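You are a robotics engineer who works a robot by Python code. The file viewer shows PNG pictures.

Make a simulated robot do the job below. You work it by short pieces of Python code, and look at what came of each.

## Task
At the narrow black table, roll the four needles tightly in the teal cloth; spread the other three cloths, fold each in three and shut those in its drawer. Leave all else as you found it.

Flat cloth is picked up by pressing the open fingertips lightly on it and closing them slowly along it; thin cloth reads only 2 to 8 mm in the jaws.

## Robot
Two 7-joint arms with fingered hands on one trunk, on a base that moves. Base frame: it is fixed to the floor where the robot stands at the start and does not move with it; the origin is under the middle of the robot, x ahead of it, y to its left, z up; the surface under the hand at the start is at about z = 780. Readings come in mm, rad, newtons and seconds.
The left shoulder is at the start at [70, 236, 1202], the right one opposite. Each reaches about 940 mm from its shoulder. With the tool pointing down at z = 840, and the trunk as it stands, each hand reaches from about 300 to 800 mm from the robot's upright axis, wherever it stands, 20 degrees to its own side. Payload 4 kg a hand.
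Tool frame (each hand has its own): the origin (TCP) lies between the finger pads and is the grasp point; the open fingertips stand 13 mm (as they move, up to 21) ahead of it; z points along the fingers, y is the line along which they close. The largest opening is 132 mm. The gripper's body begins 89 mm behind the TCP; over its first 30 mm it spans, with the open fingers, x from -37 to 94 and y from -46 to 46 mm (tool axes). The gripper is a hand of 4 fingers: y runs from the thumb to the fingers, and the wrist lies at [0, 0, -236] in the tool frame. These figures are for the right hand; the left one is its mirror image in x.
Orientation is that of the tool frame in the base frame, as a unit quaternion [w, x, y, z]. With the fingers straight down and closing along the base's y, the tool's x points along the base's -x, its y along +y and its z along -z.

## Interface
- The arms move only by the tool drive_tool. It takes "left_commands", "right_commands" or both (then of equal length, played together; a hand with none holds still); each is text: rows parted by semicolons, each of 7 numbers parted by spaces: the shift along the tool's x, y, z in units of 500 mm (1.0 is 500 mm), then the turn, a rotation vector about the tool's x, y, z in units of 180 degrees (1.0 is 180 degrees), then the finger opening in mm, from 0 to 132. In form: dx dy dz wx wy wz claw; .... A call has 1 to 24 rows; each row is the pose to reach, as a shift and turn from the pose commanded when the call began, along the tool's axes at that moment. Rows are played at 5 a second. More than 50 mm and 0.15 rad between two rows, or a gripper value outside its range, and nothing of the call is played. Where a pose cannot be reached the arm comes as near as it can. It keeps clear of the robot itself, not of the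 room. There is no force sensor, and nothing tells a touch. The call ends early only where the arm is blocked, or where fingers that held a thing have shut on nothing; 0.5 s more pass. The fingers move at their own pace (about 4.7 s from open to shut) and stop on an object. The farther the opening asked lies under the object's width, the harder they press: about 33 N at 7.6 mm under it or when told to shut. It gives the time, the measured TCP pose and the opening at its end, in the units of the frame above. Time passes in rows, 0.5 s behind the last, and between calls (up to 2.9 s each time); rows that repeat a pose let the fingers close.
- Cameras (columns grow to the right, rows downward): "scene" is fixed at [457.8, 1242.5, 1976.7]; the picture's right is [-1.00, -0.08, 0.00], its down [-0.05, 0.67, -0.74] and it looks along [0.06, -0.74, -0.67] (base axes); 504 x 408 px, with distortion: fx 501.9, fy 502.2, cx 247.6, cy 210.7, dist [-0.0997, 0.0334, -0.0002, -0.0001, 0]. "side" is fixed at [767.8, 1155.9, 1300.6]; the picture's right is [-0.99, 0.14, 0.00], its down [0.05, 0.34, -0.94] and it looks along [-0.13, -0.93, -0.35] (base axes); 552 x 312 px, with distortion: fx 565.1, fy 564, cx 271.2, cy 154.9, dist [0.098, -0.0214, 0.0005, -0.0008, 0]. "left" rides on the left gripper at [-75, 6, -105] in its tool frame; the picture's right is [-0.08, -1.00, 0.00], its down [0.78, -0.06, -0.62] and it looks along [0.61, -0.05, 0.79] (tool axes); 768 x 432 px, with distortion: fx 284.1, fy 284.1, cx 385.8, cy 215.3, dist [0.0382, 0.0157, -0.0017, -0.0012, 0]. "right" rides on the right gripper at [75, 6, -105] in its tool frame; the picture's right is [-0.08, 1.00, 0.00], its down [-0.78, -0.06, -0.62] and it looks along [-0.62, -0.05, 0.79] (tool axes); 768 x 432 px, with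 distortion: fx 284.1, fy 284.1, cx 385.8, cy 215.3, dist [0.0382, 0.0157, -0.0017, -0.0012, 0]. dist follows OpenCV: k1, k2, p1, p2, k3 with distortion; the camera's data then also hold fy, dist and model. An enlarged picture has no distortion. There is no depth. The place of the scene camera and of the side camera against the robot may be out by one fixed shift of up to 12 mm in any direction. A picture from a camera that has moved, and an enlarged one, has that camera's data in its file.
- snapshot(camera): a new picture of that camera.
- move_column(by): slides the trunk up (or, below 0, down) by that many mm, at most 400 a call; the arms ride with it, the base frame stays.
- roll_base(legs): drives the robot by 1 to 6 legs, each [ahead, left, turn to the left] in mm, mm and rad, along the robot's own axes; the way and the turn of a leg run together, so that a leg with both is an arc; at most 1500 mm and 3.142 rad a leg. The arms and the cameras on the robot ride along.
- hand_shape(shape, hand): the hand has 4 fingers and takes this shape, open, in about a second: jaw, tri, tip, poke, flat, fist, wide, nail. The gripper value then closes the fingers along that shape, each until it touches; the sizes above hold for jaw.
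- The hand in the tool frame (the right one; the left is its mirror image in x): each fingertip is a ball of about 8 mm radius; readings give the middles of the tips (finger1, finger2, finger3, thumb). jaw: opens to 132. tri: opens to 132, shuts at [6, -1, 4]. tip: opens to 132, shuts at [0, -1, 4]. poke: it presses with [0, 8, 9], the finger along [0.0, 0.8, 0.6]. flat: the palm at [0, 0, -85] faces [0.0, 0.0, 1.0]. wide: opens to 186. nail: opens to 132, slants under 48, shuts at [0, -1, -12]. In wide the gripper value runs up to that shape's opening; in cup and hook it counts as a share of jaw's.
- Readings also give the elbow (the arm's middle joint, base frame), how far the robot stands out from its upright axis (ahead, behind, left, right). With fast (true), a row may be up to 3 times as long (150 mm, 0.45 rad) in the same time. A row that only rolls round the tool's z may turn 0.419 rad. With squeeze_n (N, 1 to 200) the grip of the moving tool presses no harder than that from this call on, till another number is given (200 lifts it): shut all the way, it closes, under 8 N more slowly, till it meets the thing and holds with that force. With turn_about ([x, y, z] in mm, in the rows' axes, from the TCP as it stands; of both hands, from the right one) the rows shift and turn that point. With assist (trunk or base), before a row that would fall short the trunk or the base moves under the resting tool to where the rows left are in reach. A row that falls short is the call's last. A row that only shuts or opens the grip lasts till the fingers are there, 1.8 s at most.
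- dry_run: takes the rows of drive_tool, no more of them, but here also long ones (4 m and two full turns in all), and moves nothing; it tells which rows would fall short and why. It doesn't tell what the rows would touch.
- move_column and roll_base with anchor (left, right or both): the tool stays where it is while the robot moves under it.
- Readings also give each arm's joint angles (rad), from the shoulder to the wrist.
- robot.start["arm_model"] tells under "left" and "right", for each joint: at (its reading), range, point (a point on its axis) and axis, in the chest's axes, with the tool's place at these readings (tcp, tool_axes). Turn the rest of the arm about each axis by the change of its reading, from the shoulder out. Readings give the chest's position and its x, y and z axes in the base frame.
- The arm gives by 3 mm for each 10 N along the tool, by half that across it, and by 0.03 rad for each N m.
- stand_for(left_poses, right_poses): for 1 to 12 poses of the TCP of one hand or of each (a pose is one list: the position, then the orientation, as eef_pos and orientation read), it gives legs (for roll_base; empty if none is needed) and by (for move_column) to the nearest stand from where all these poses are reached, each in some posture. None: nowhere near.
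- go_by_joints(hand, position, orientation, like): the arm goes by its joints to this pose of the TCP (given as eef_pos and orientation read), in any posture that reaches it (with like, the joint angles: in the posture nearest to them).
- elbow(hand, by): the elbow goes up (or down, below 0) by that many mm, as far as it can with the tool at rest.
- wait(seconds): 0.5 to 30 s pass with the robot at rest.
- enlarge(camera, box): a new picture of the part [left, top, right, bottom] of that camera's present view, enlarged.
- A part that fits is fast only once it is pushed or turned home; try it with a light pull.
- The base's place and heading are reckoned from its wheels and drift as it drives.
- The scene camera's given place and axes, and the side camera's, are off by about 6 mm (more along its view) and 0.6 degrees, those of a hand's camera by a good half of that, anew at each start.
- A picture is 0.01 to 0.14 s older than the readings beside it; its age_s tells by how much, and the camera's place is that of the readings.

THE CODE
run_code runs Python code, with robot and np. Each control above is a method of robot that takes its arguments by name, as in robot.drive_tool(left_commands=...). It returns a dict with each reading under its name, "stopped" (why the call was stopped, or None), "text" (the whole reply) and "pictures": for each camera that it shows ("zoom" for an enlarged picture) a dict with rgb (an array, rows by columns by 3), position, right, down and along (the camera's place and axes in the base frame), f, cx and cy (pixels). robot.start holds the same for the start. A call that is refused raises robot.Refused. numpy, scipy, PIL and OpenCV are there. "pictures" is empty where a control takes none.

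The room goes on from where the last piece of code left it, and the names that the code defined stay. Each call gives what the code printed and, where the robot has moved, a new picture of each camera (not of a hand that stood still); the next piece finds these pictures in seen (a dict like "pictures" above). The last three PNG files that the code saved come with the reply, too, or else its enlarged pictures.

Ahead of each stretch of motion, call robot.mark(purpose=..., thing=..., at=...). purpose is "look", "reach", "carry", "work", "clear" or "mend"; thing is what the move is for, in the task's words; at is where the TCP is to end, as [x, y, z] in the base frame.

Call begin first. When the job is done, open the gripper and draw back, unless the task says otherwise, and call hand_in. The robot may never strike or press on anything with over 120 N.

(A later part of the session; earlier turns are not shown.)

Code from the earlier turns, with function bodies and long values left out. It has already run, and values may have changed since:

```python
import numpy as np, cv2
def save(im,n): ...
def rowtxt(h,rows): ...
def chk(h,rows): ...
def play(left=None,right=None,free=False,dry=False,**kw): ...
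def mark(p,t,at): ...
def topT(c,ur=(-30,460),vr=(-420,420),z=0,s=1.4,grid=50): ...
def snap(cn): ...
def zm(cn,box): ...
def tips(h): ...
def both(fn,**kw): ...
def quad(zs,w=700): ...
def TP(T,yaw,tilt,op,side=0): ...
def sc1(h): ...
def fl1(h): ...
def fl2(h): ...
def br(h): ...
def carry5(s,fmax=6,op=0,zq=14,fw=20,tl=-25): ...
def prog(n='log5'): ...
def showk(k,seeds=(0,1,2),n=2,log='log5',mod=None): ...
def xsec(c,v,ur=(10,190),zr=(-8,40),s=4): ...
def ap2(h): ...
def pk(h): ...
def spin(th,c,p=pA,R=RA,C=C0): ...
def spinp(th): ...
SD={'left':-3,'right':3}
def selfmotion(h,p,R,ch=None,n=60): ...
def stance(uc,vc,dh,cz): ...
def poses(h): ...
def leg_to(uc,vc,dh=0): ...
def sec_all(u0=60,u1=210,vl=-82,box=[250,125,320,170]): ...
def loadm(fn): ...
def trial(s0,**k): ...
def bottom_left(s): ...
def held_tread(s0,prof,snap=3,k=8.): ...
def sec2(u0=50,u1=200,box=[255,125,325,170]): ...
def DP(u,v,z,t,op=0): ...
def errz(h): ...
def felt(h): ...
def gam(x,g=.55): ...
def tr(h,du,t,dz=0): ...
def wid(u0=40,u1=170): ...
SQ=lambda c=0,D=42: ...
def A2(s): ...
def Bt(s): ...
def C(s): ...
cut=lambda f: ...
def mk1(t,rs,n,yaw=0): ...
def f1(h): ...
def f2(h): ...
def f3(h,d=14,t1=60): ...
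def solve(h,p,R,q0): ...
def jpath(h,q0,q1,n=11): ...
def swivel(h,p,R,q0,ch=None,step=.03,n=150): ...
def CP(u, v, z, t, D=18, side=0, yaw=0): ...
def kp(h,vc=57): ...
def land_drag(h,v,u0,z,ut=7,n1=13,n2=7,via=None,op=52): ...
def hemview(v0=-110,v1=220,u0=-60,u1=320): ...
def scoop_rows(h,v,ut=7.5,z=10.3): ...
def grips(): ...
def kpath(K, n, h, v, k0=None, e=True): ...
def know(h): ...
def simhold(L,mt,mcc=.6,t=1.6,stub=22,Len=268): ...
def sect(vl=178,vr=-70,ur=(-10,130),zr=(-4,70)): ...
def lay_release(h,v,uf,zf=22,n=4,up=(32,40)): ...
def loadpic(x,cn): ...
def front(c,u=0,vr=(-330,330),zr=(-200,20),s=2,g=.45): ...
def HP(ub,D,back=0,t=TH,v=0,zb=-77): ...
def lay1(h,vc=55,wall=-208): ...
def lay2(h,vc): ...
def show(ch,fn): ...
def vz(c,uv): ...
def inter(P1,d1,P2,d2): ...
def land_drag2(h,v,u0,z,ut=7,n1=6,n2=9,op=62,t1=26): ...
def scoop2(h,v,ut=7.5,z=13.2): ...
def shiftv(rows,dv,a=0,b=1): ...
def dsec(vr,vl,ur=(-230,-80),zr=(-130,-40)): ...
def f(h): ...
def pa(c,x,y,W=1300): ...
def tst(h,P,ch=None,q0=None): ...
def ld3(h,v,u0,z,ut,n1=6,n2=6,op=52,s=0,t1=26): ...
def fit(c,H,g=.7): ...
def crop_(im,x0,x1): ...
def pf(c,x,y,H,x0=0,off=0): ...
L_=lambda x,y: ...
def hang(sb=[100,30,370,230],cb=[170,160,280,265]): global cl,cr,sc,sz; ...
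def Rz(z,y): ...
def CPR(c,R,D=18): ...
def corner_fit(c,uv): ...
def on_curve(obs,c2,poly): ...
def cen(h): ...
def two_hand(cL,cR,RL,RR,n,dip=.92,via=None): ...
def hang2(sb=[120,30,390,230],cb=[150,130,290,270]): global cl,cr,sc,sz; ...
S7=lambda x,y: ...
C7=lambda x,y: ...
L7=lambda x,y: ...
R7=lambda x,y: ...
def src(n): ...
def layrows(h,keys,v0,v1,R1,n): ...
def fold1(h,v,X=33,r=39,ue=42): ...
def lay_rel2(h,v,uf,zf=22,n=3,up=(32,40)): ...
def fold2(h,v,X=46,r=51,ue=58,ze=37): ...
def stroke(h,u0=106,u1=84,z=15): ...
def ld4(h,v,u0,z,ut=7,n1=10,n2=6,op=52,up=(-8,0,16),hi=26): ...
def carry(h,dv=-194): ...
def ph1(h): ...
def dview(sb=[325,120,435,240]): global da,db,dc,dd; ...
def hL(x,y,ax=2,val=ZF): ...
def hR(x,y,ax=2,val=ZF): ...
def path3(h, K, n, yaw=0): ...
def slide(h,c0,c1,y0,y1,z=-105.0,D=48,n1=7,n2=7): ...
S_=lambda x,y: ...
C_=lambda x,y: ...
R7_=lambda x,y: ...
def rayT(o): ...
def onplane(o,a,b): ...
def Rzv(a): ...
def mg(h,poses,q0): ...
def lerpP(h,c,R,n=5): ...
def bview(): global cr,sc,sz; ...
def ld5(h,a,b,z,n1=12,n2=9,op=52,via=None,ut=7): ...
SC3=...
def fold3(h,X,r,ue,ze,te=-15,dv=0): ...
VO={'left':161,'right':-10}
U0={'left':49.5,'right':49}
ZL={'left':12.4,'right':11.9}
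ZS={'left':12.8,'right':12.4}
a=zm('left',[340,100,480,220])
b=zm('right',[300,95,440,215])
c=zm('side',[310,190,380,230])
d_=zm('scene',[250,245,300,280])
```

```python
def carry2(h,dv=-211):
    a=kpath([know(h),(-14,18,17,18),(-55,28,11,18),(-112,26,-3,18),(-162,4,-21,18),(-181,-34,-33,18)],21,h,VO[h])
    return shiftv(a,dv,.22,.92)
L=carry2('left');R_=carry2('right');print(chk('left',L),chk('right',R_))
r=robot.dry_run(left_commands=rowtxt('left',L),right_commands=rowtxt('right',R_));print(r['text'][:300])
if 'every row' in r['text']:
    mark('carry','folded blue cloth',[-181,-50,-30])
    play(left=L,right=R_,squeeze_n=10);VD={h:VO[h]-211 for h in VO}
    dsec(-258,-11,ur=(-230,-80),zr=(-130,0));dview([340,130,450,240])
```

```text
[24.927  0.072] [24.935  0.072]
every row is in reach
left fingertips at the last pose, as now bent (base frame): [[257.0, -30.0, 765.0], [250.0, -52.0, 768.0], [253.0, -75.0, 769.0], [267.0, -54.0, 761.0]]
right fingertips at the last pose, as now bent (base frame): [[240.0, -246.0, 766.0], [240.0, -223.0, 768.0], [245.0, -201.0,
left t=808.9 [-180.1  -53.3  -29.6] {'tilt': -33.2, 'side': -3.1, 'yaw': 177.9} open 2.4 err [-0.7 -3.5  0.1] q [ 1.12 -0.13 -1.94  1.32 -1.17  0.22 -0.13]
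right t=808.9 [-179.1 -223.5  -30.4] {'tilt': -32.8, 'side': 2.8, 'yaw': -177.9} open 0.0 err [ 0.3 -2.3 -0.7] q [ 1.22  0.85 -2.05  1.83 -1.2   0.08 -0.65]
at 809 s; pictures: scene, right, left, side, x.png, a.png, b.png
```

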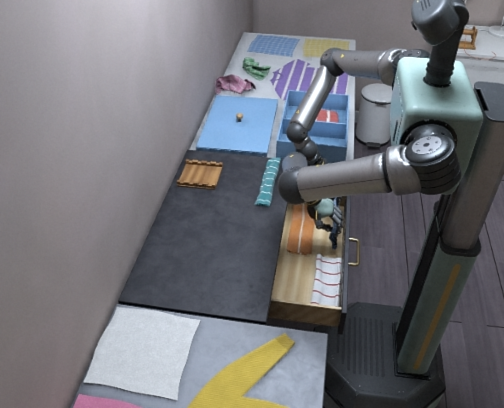

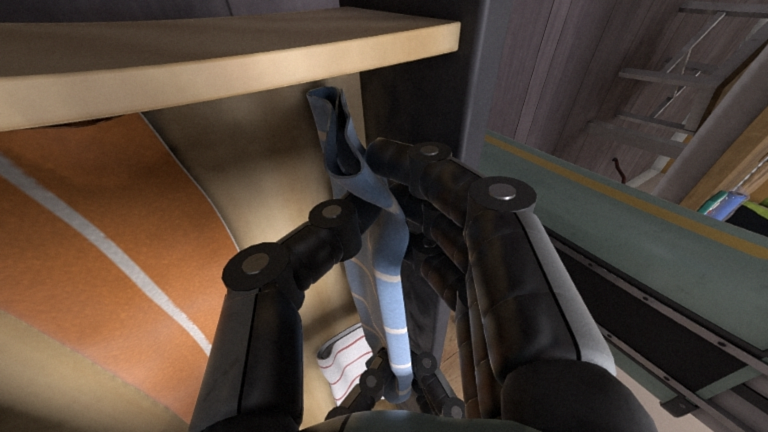

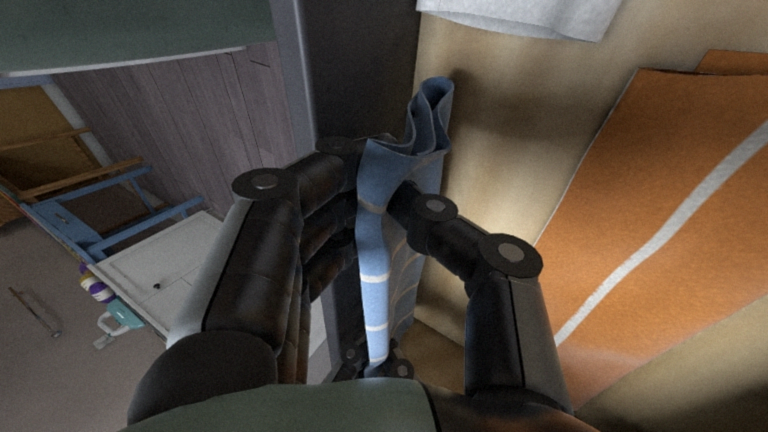

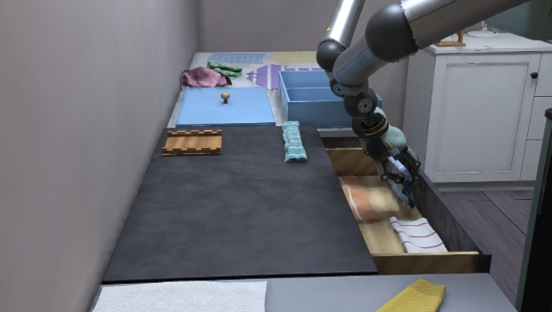

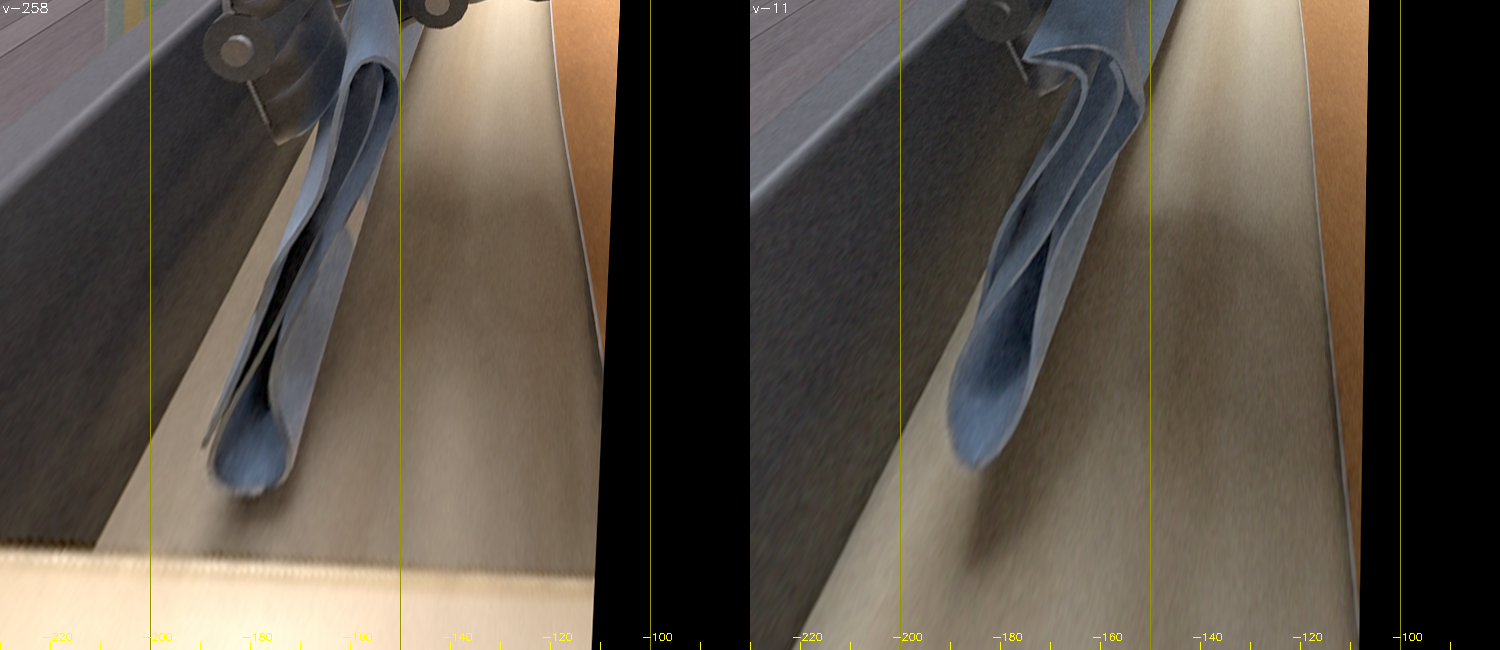

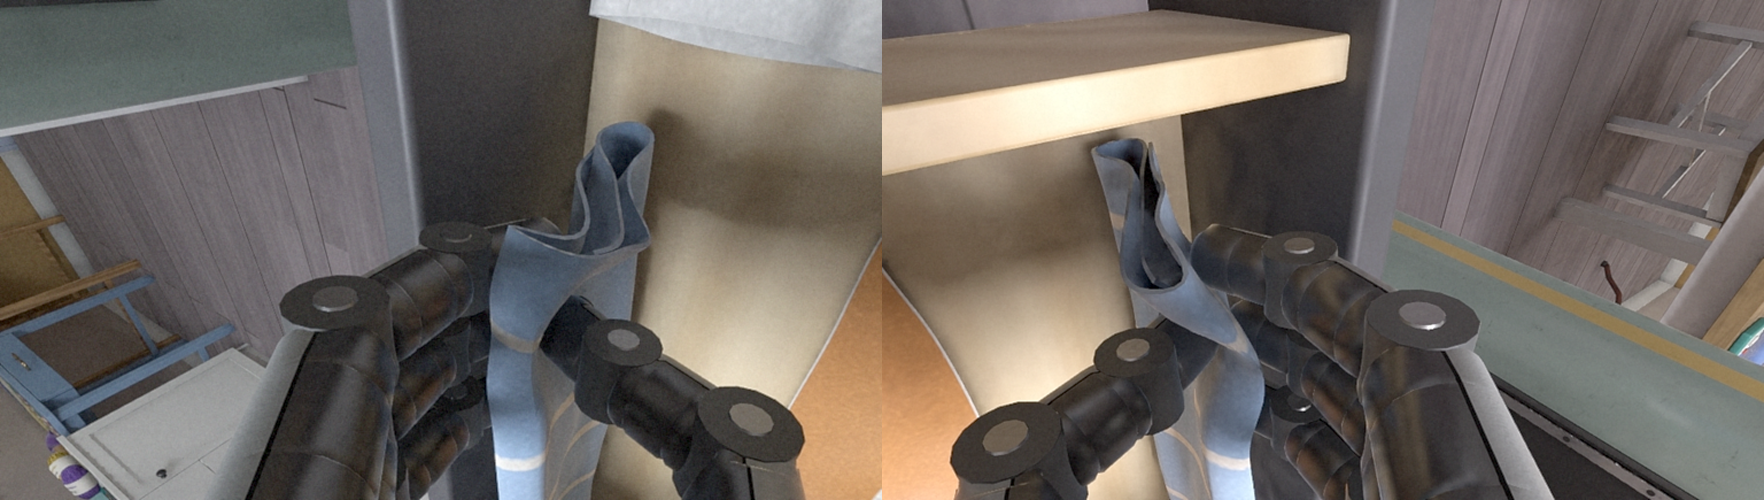

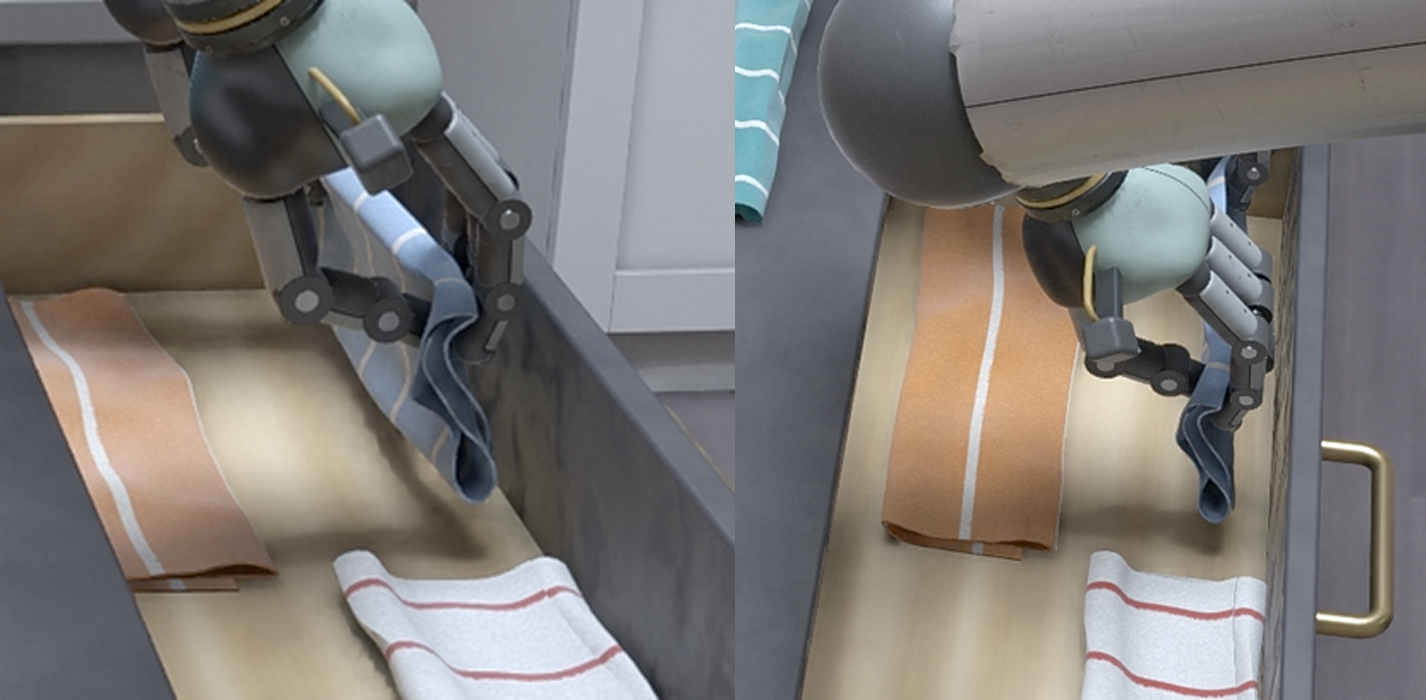

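```python
mark('carry','folded blue cloth',[-148,-50,-87])
both(lambda h:kpath([know(h),(-179,-54,-34,18),(-175,-69,-34,18),(-163,-84,-31,18),(-148,-91,-26,18)],10,h,VD[h]),squeeze_n=10)
dsec(-258,-12,ur=(-230,-80),zr=(-130,-40));dview([340,130,450,240])
```

```text
left t=811.4 [-147.1  -52.4  -86.5] {'tilt': -26.2, 'side': -2.8, 'yaw': 178.4} open 2.4 err [-0.2 -2.7  0. ] q [ 1.08 -0.18 -2.03  1.16 -1.09  0.15 -0.21]
right t=811.4 [-146.3 -223.   -86.7] {'tilt': -26.2, 'side': 3.2, 'yaw': -178.6} open 0.0 err [ 0.6 -1.7 -0.2] q [ 1.14  0.8  -2.05  1.68 -1.06  0.   -0.73]
at 811 s; pictures: scene, right, left, side, x.png, a.png, b.png
```

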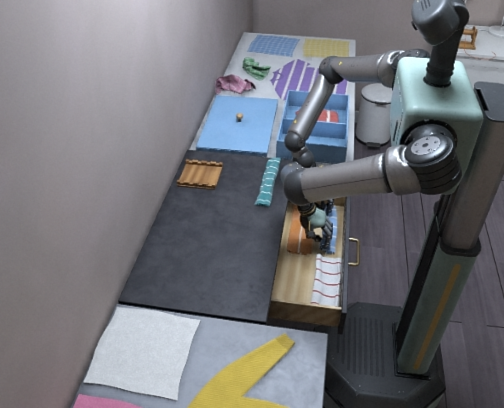

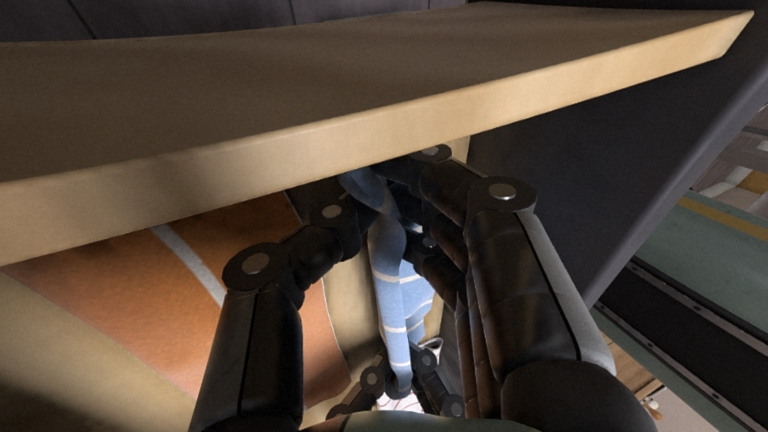

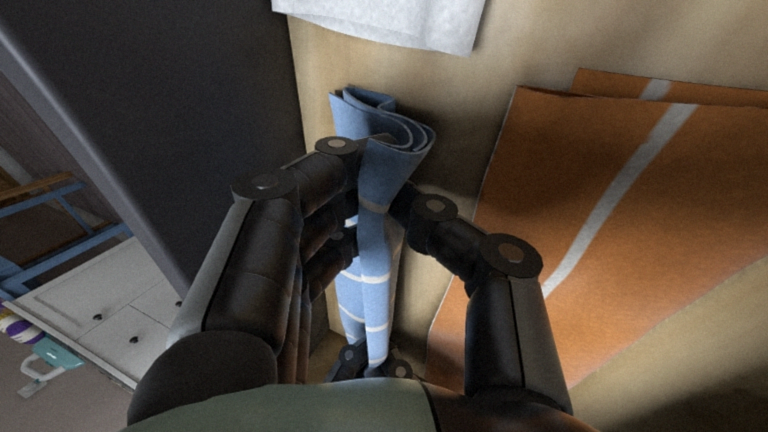

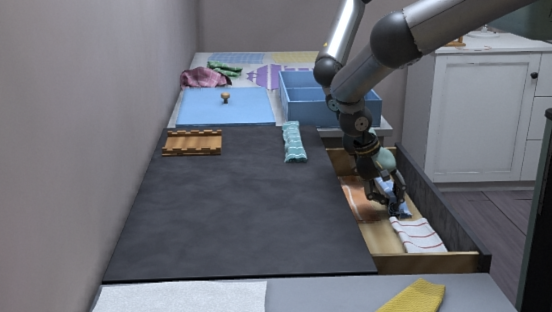

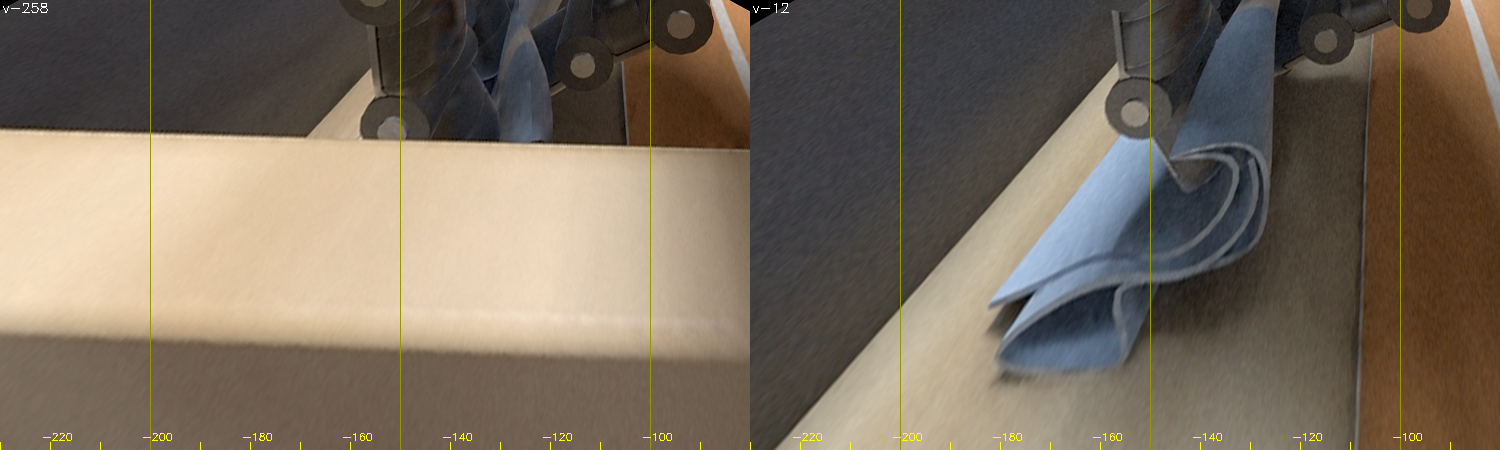

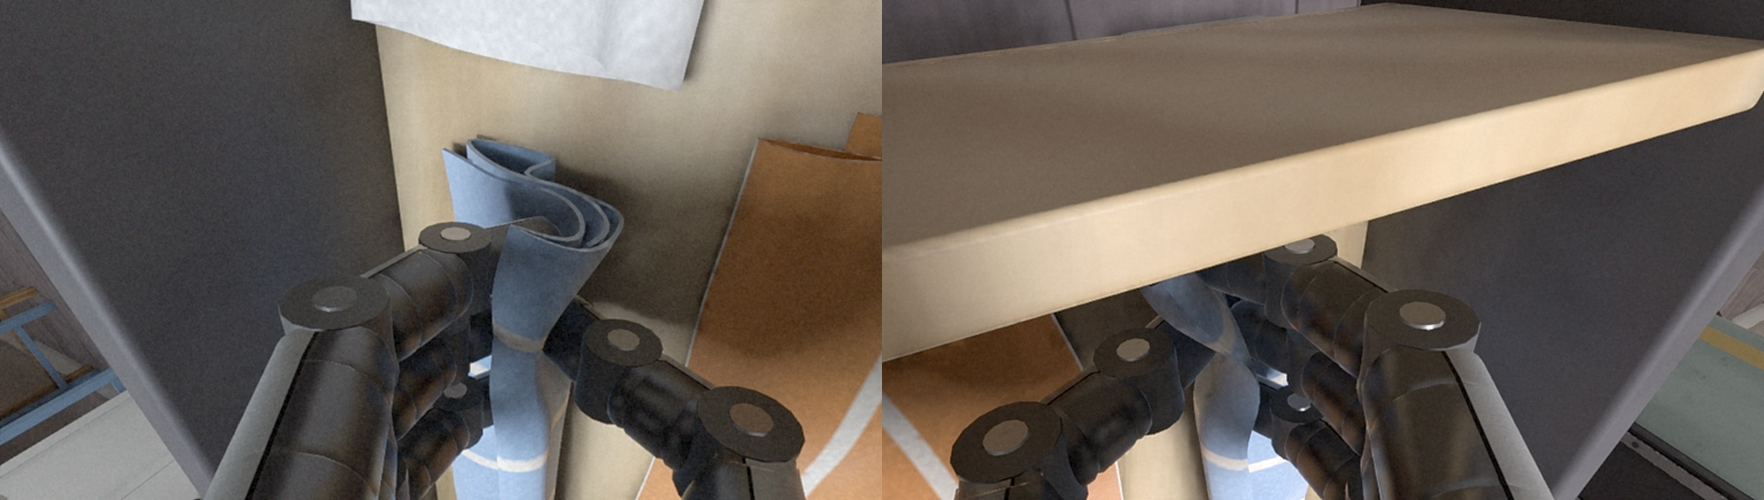

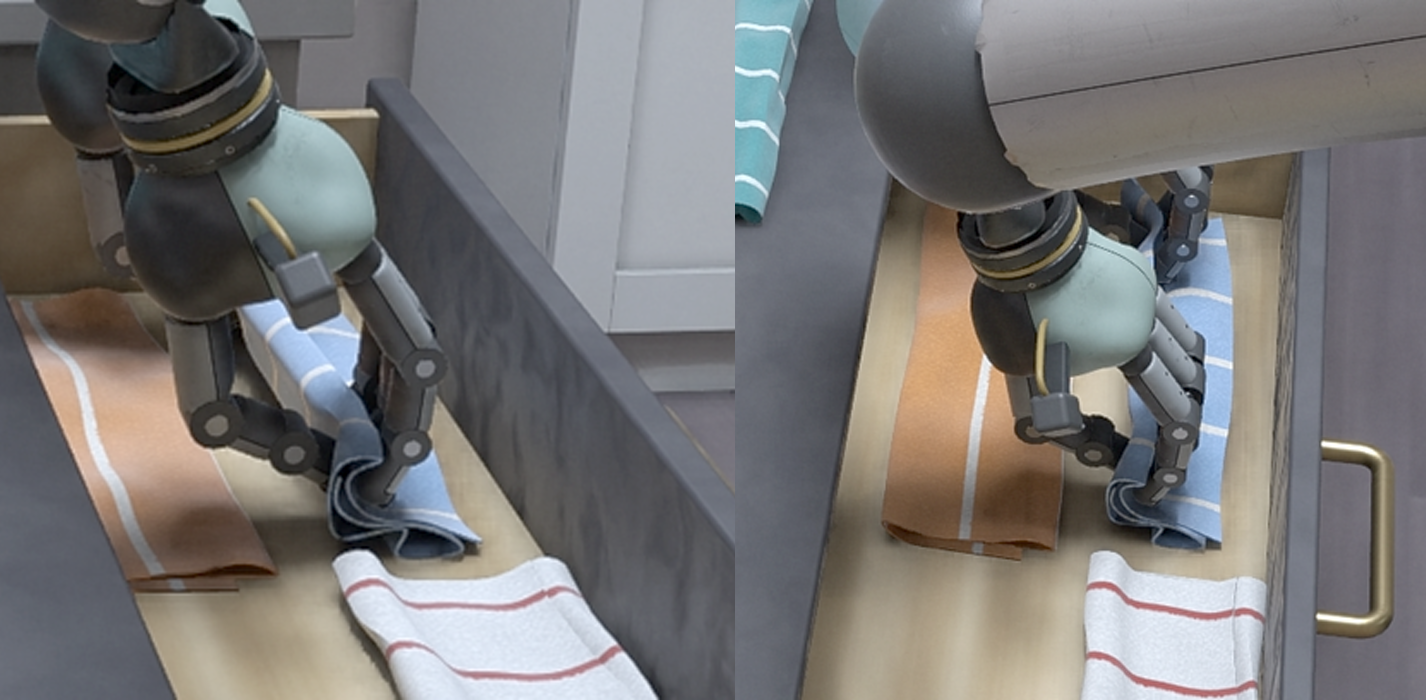

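```python
def rel3(h):
    v=VD[h];a=kpath([know(h),(-139,-90,-25,18),(-131,-91,-24,18)],3,h,v)
    return a+[CP(-131+du,v,-91+dz,t,D,SD[h]) for du,dz,t,D in((1,1,-22,30),(3,2,-20,34),(7,3,-18,38),(12,4,-15,42),(19,5,-12,46),(27,7,-9,49),(34,11,-6,52),(36,20,-3,52),(24,38,-1,50))]
mark('clear','folded blue cloth',[-107,-50,-49])
both(rel3)
cl=snap('left');cr=snap('right')
save(np.hstack([topT(cl,(-220,20),(-160,40),-109,3,20),topT(cr,(-220,20),(-290,-90),-109,3,20)]),'a.png')
dd=zm('side',[345,165,435,235]);dc=zm('scene',[280,195,355,265]);save(np.hstack([crop_(fit(dd,600),.15,.85),crop_(fit(dc,600),.05,.95)]),'b.png')
```

```text
left t=815.0 [-110.   -51.1  -47.9] {'tilt': -1.1, 'side': -3.0, 'yaw': 179.8} open 30.5 err [-2.1 -1.3  0.6] q [ 1.22 -0.14 -2.05  1.56 -1.08 -0.34  0.12]
right t=815.0 [-108.1 -222.2  -48.2] {'tilt': -1.0, 'side': 3.1, 'yaw': 179.9} open 31.3 err [-0.2 -1.   0.3] q [ 1.2   1.04 -2.07  2.06 -0.85 -0.48 -0.71]
at 815 s; pictures: scene, right, left, side, a.png, b.png
```

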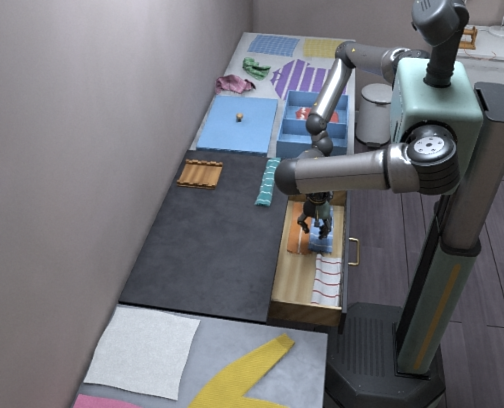

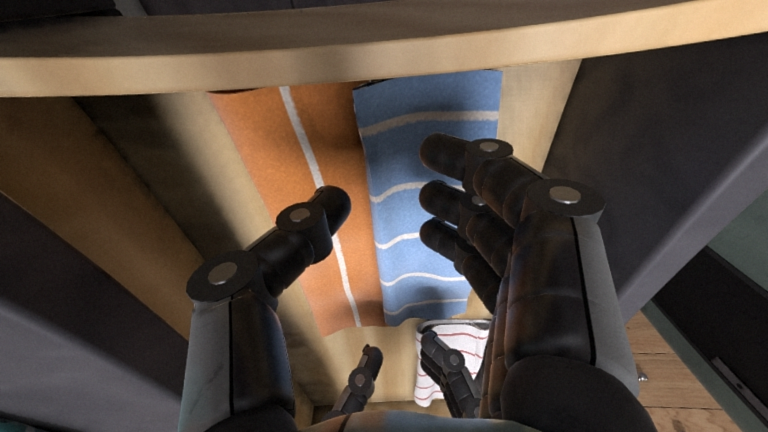

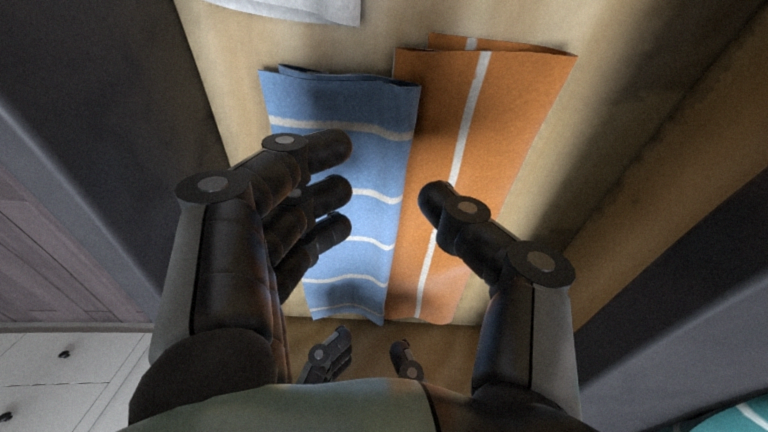

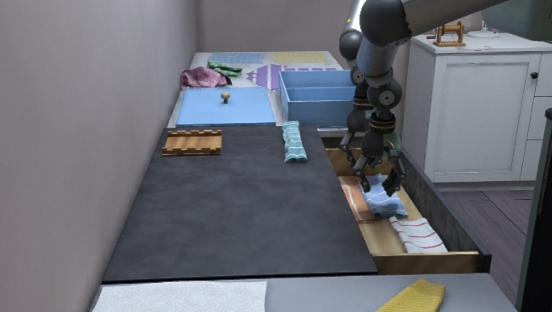

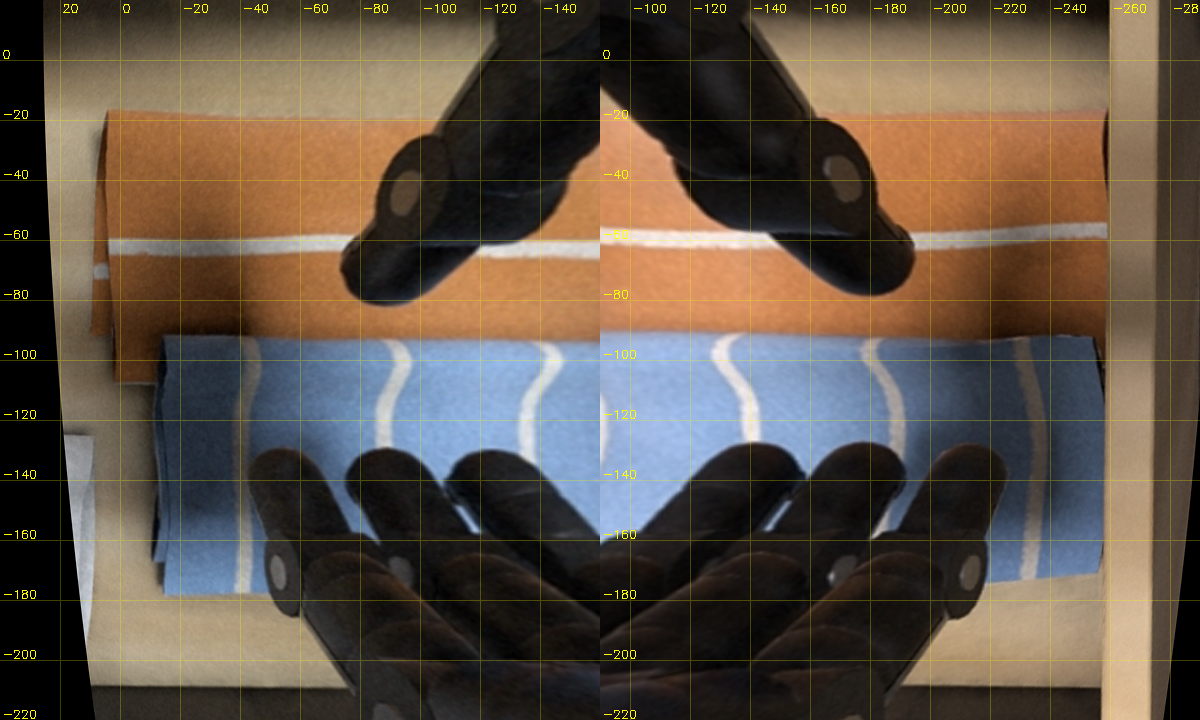

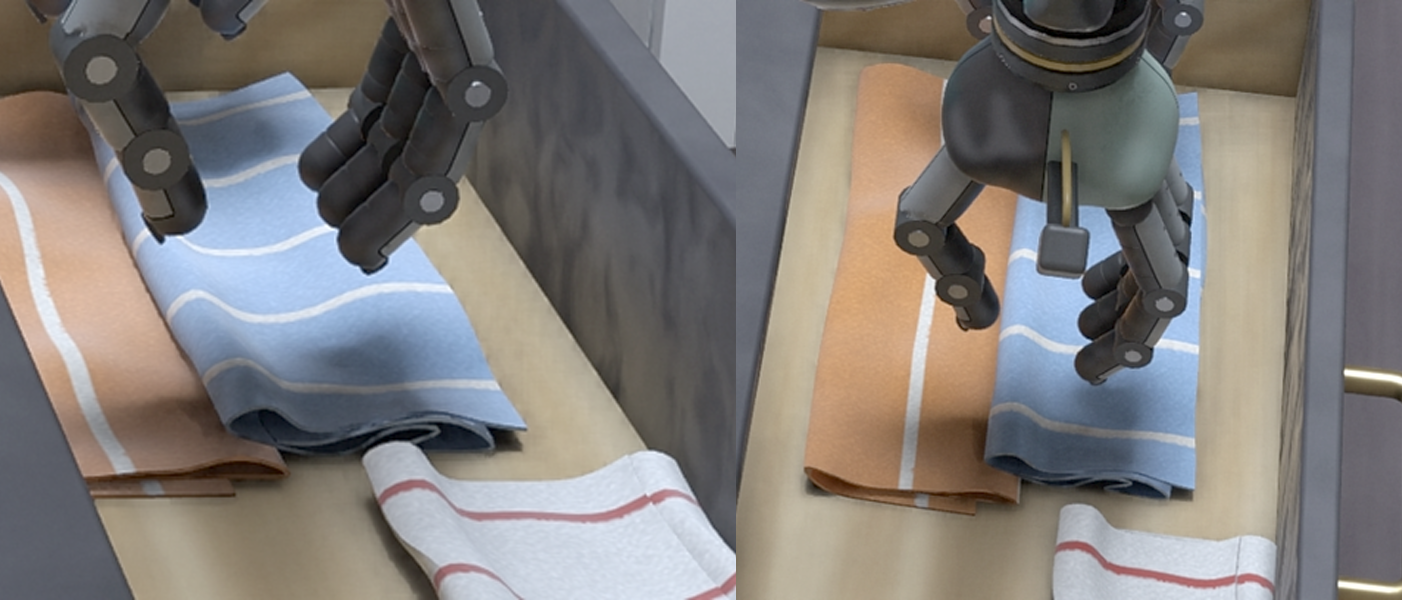

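```python
dview()
for h in('left','right'): print(h,cen(h),know(h),tips(h))
save(fit(snap('scene'),1000),'c.png')
```

```text
left [-107.  -50.  -53.] (np.float64(-107.0), np.float64(-53.0), np.float64(-0.9999999999999998), 50) [[-133.73   -28.305  -53.668]
 [-134.688  -51.164  -52.333]
 [-134.175  -75.201  -52.365]
 [ -85.376  -51.284  -52.166]]
right [-107. -221.  -53.] (np.float64(-107.0), np.float64(-53.0), np.float64(-0.9999999999999998), 50) [[-131.937 -245.033  -53.425]
 [-132.599 -221.834  -52.749]
 [-131.952 -198.863  -51.609]
 [ -82.401 -221.908  -53.349]]
at 815 s; pictures: a.png, b.png, c.png
```

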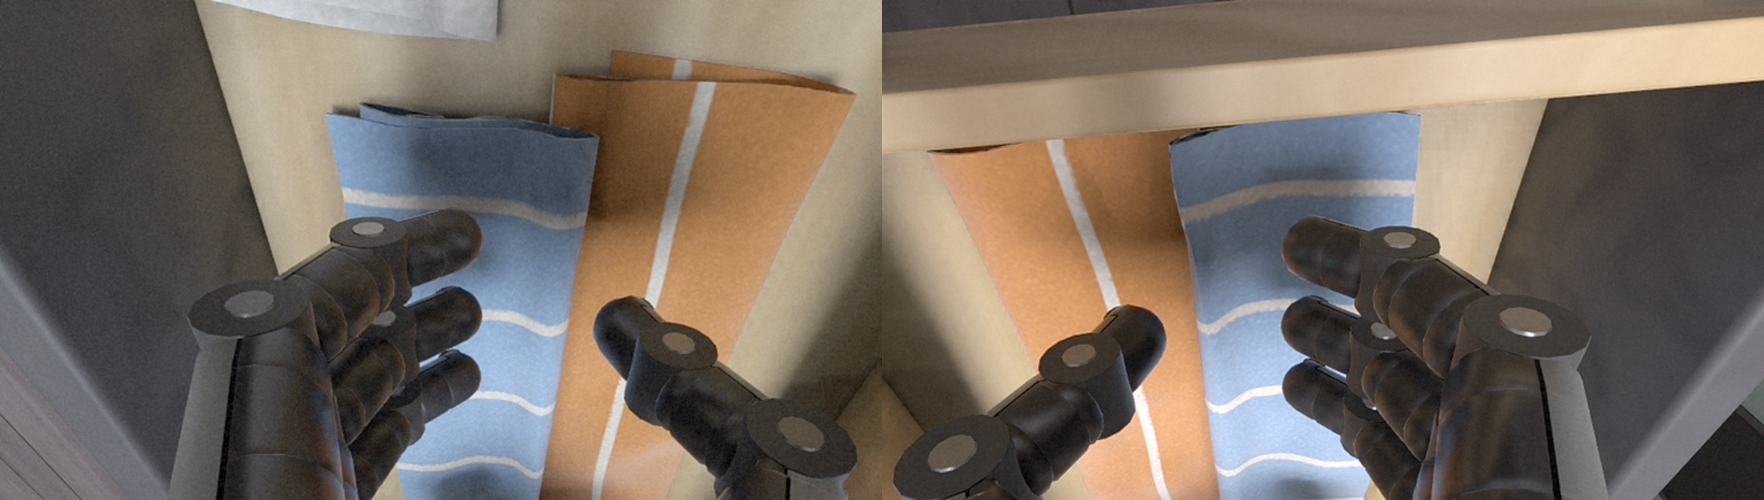

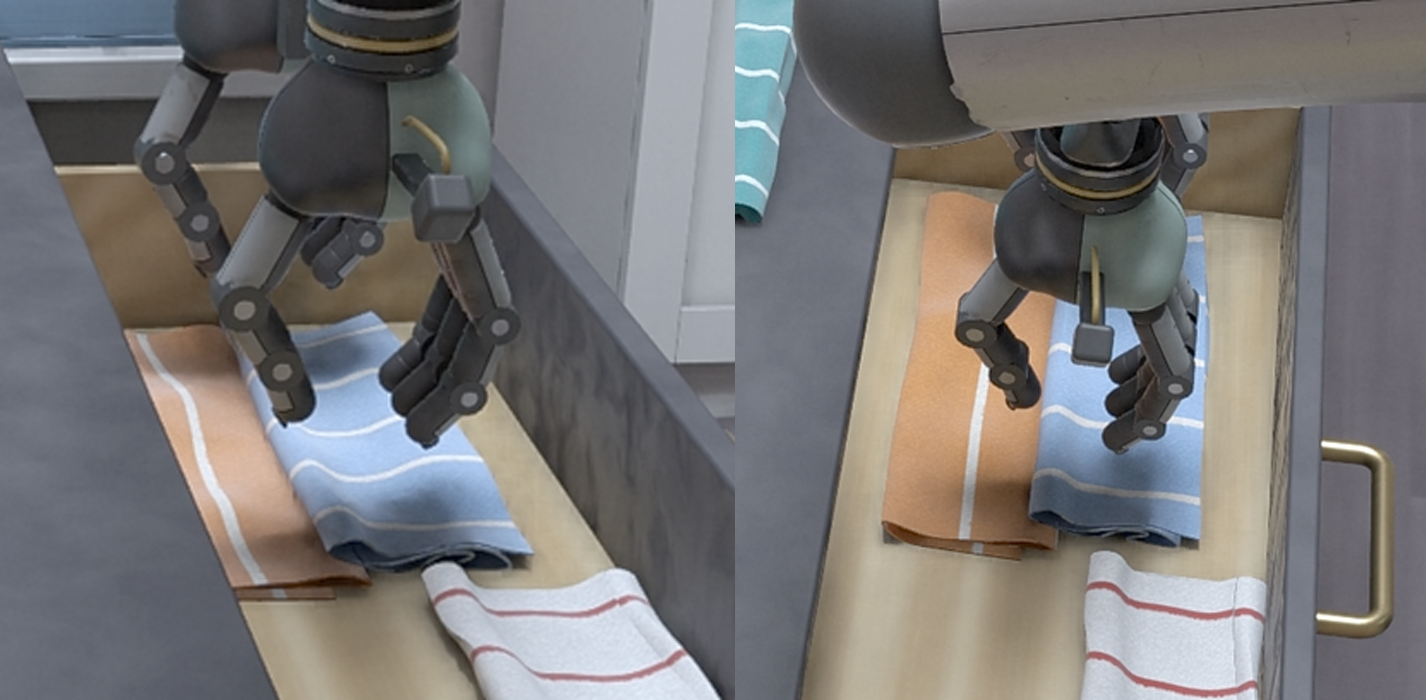

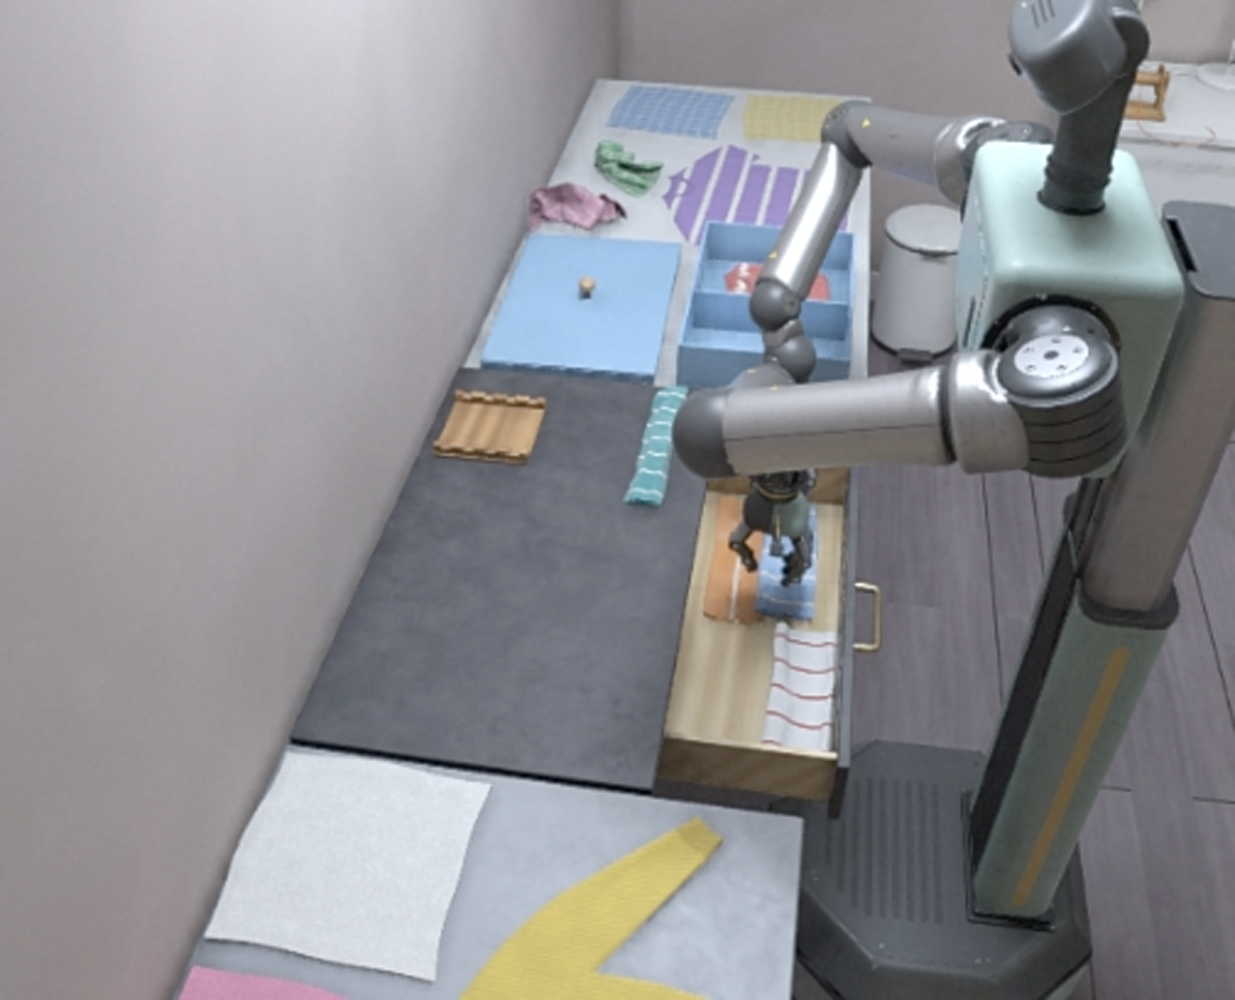

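```python
s1=zm('side',[355,195,430,235])
s2=zm('scene',[300,232,350,262])
save(np.vstack([cv2.resize(fit(s1,700),(1400,746)),cv2.resize(fit(s2,700),(1400,840))]),'a.png')
l1=zm('left',[250,40,450,120]);r1=zm('right',[350,40,550,120])
save(np.vstack([cv2.resize(fit(l1,560),(1400,560)),cv2.resize(fit(r1,560),(1400,560))]),'b.png')
```

```text
at 815 s; pictures: a.png, b.png
```

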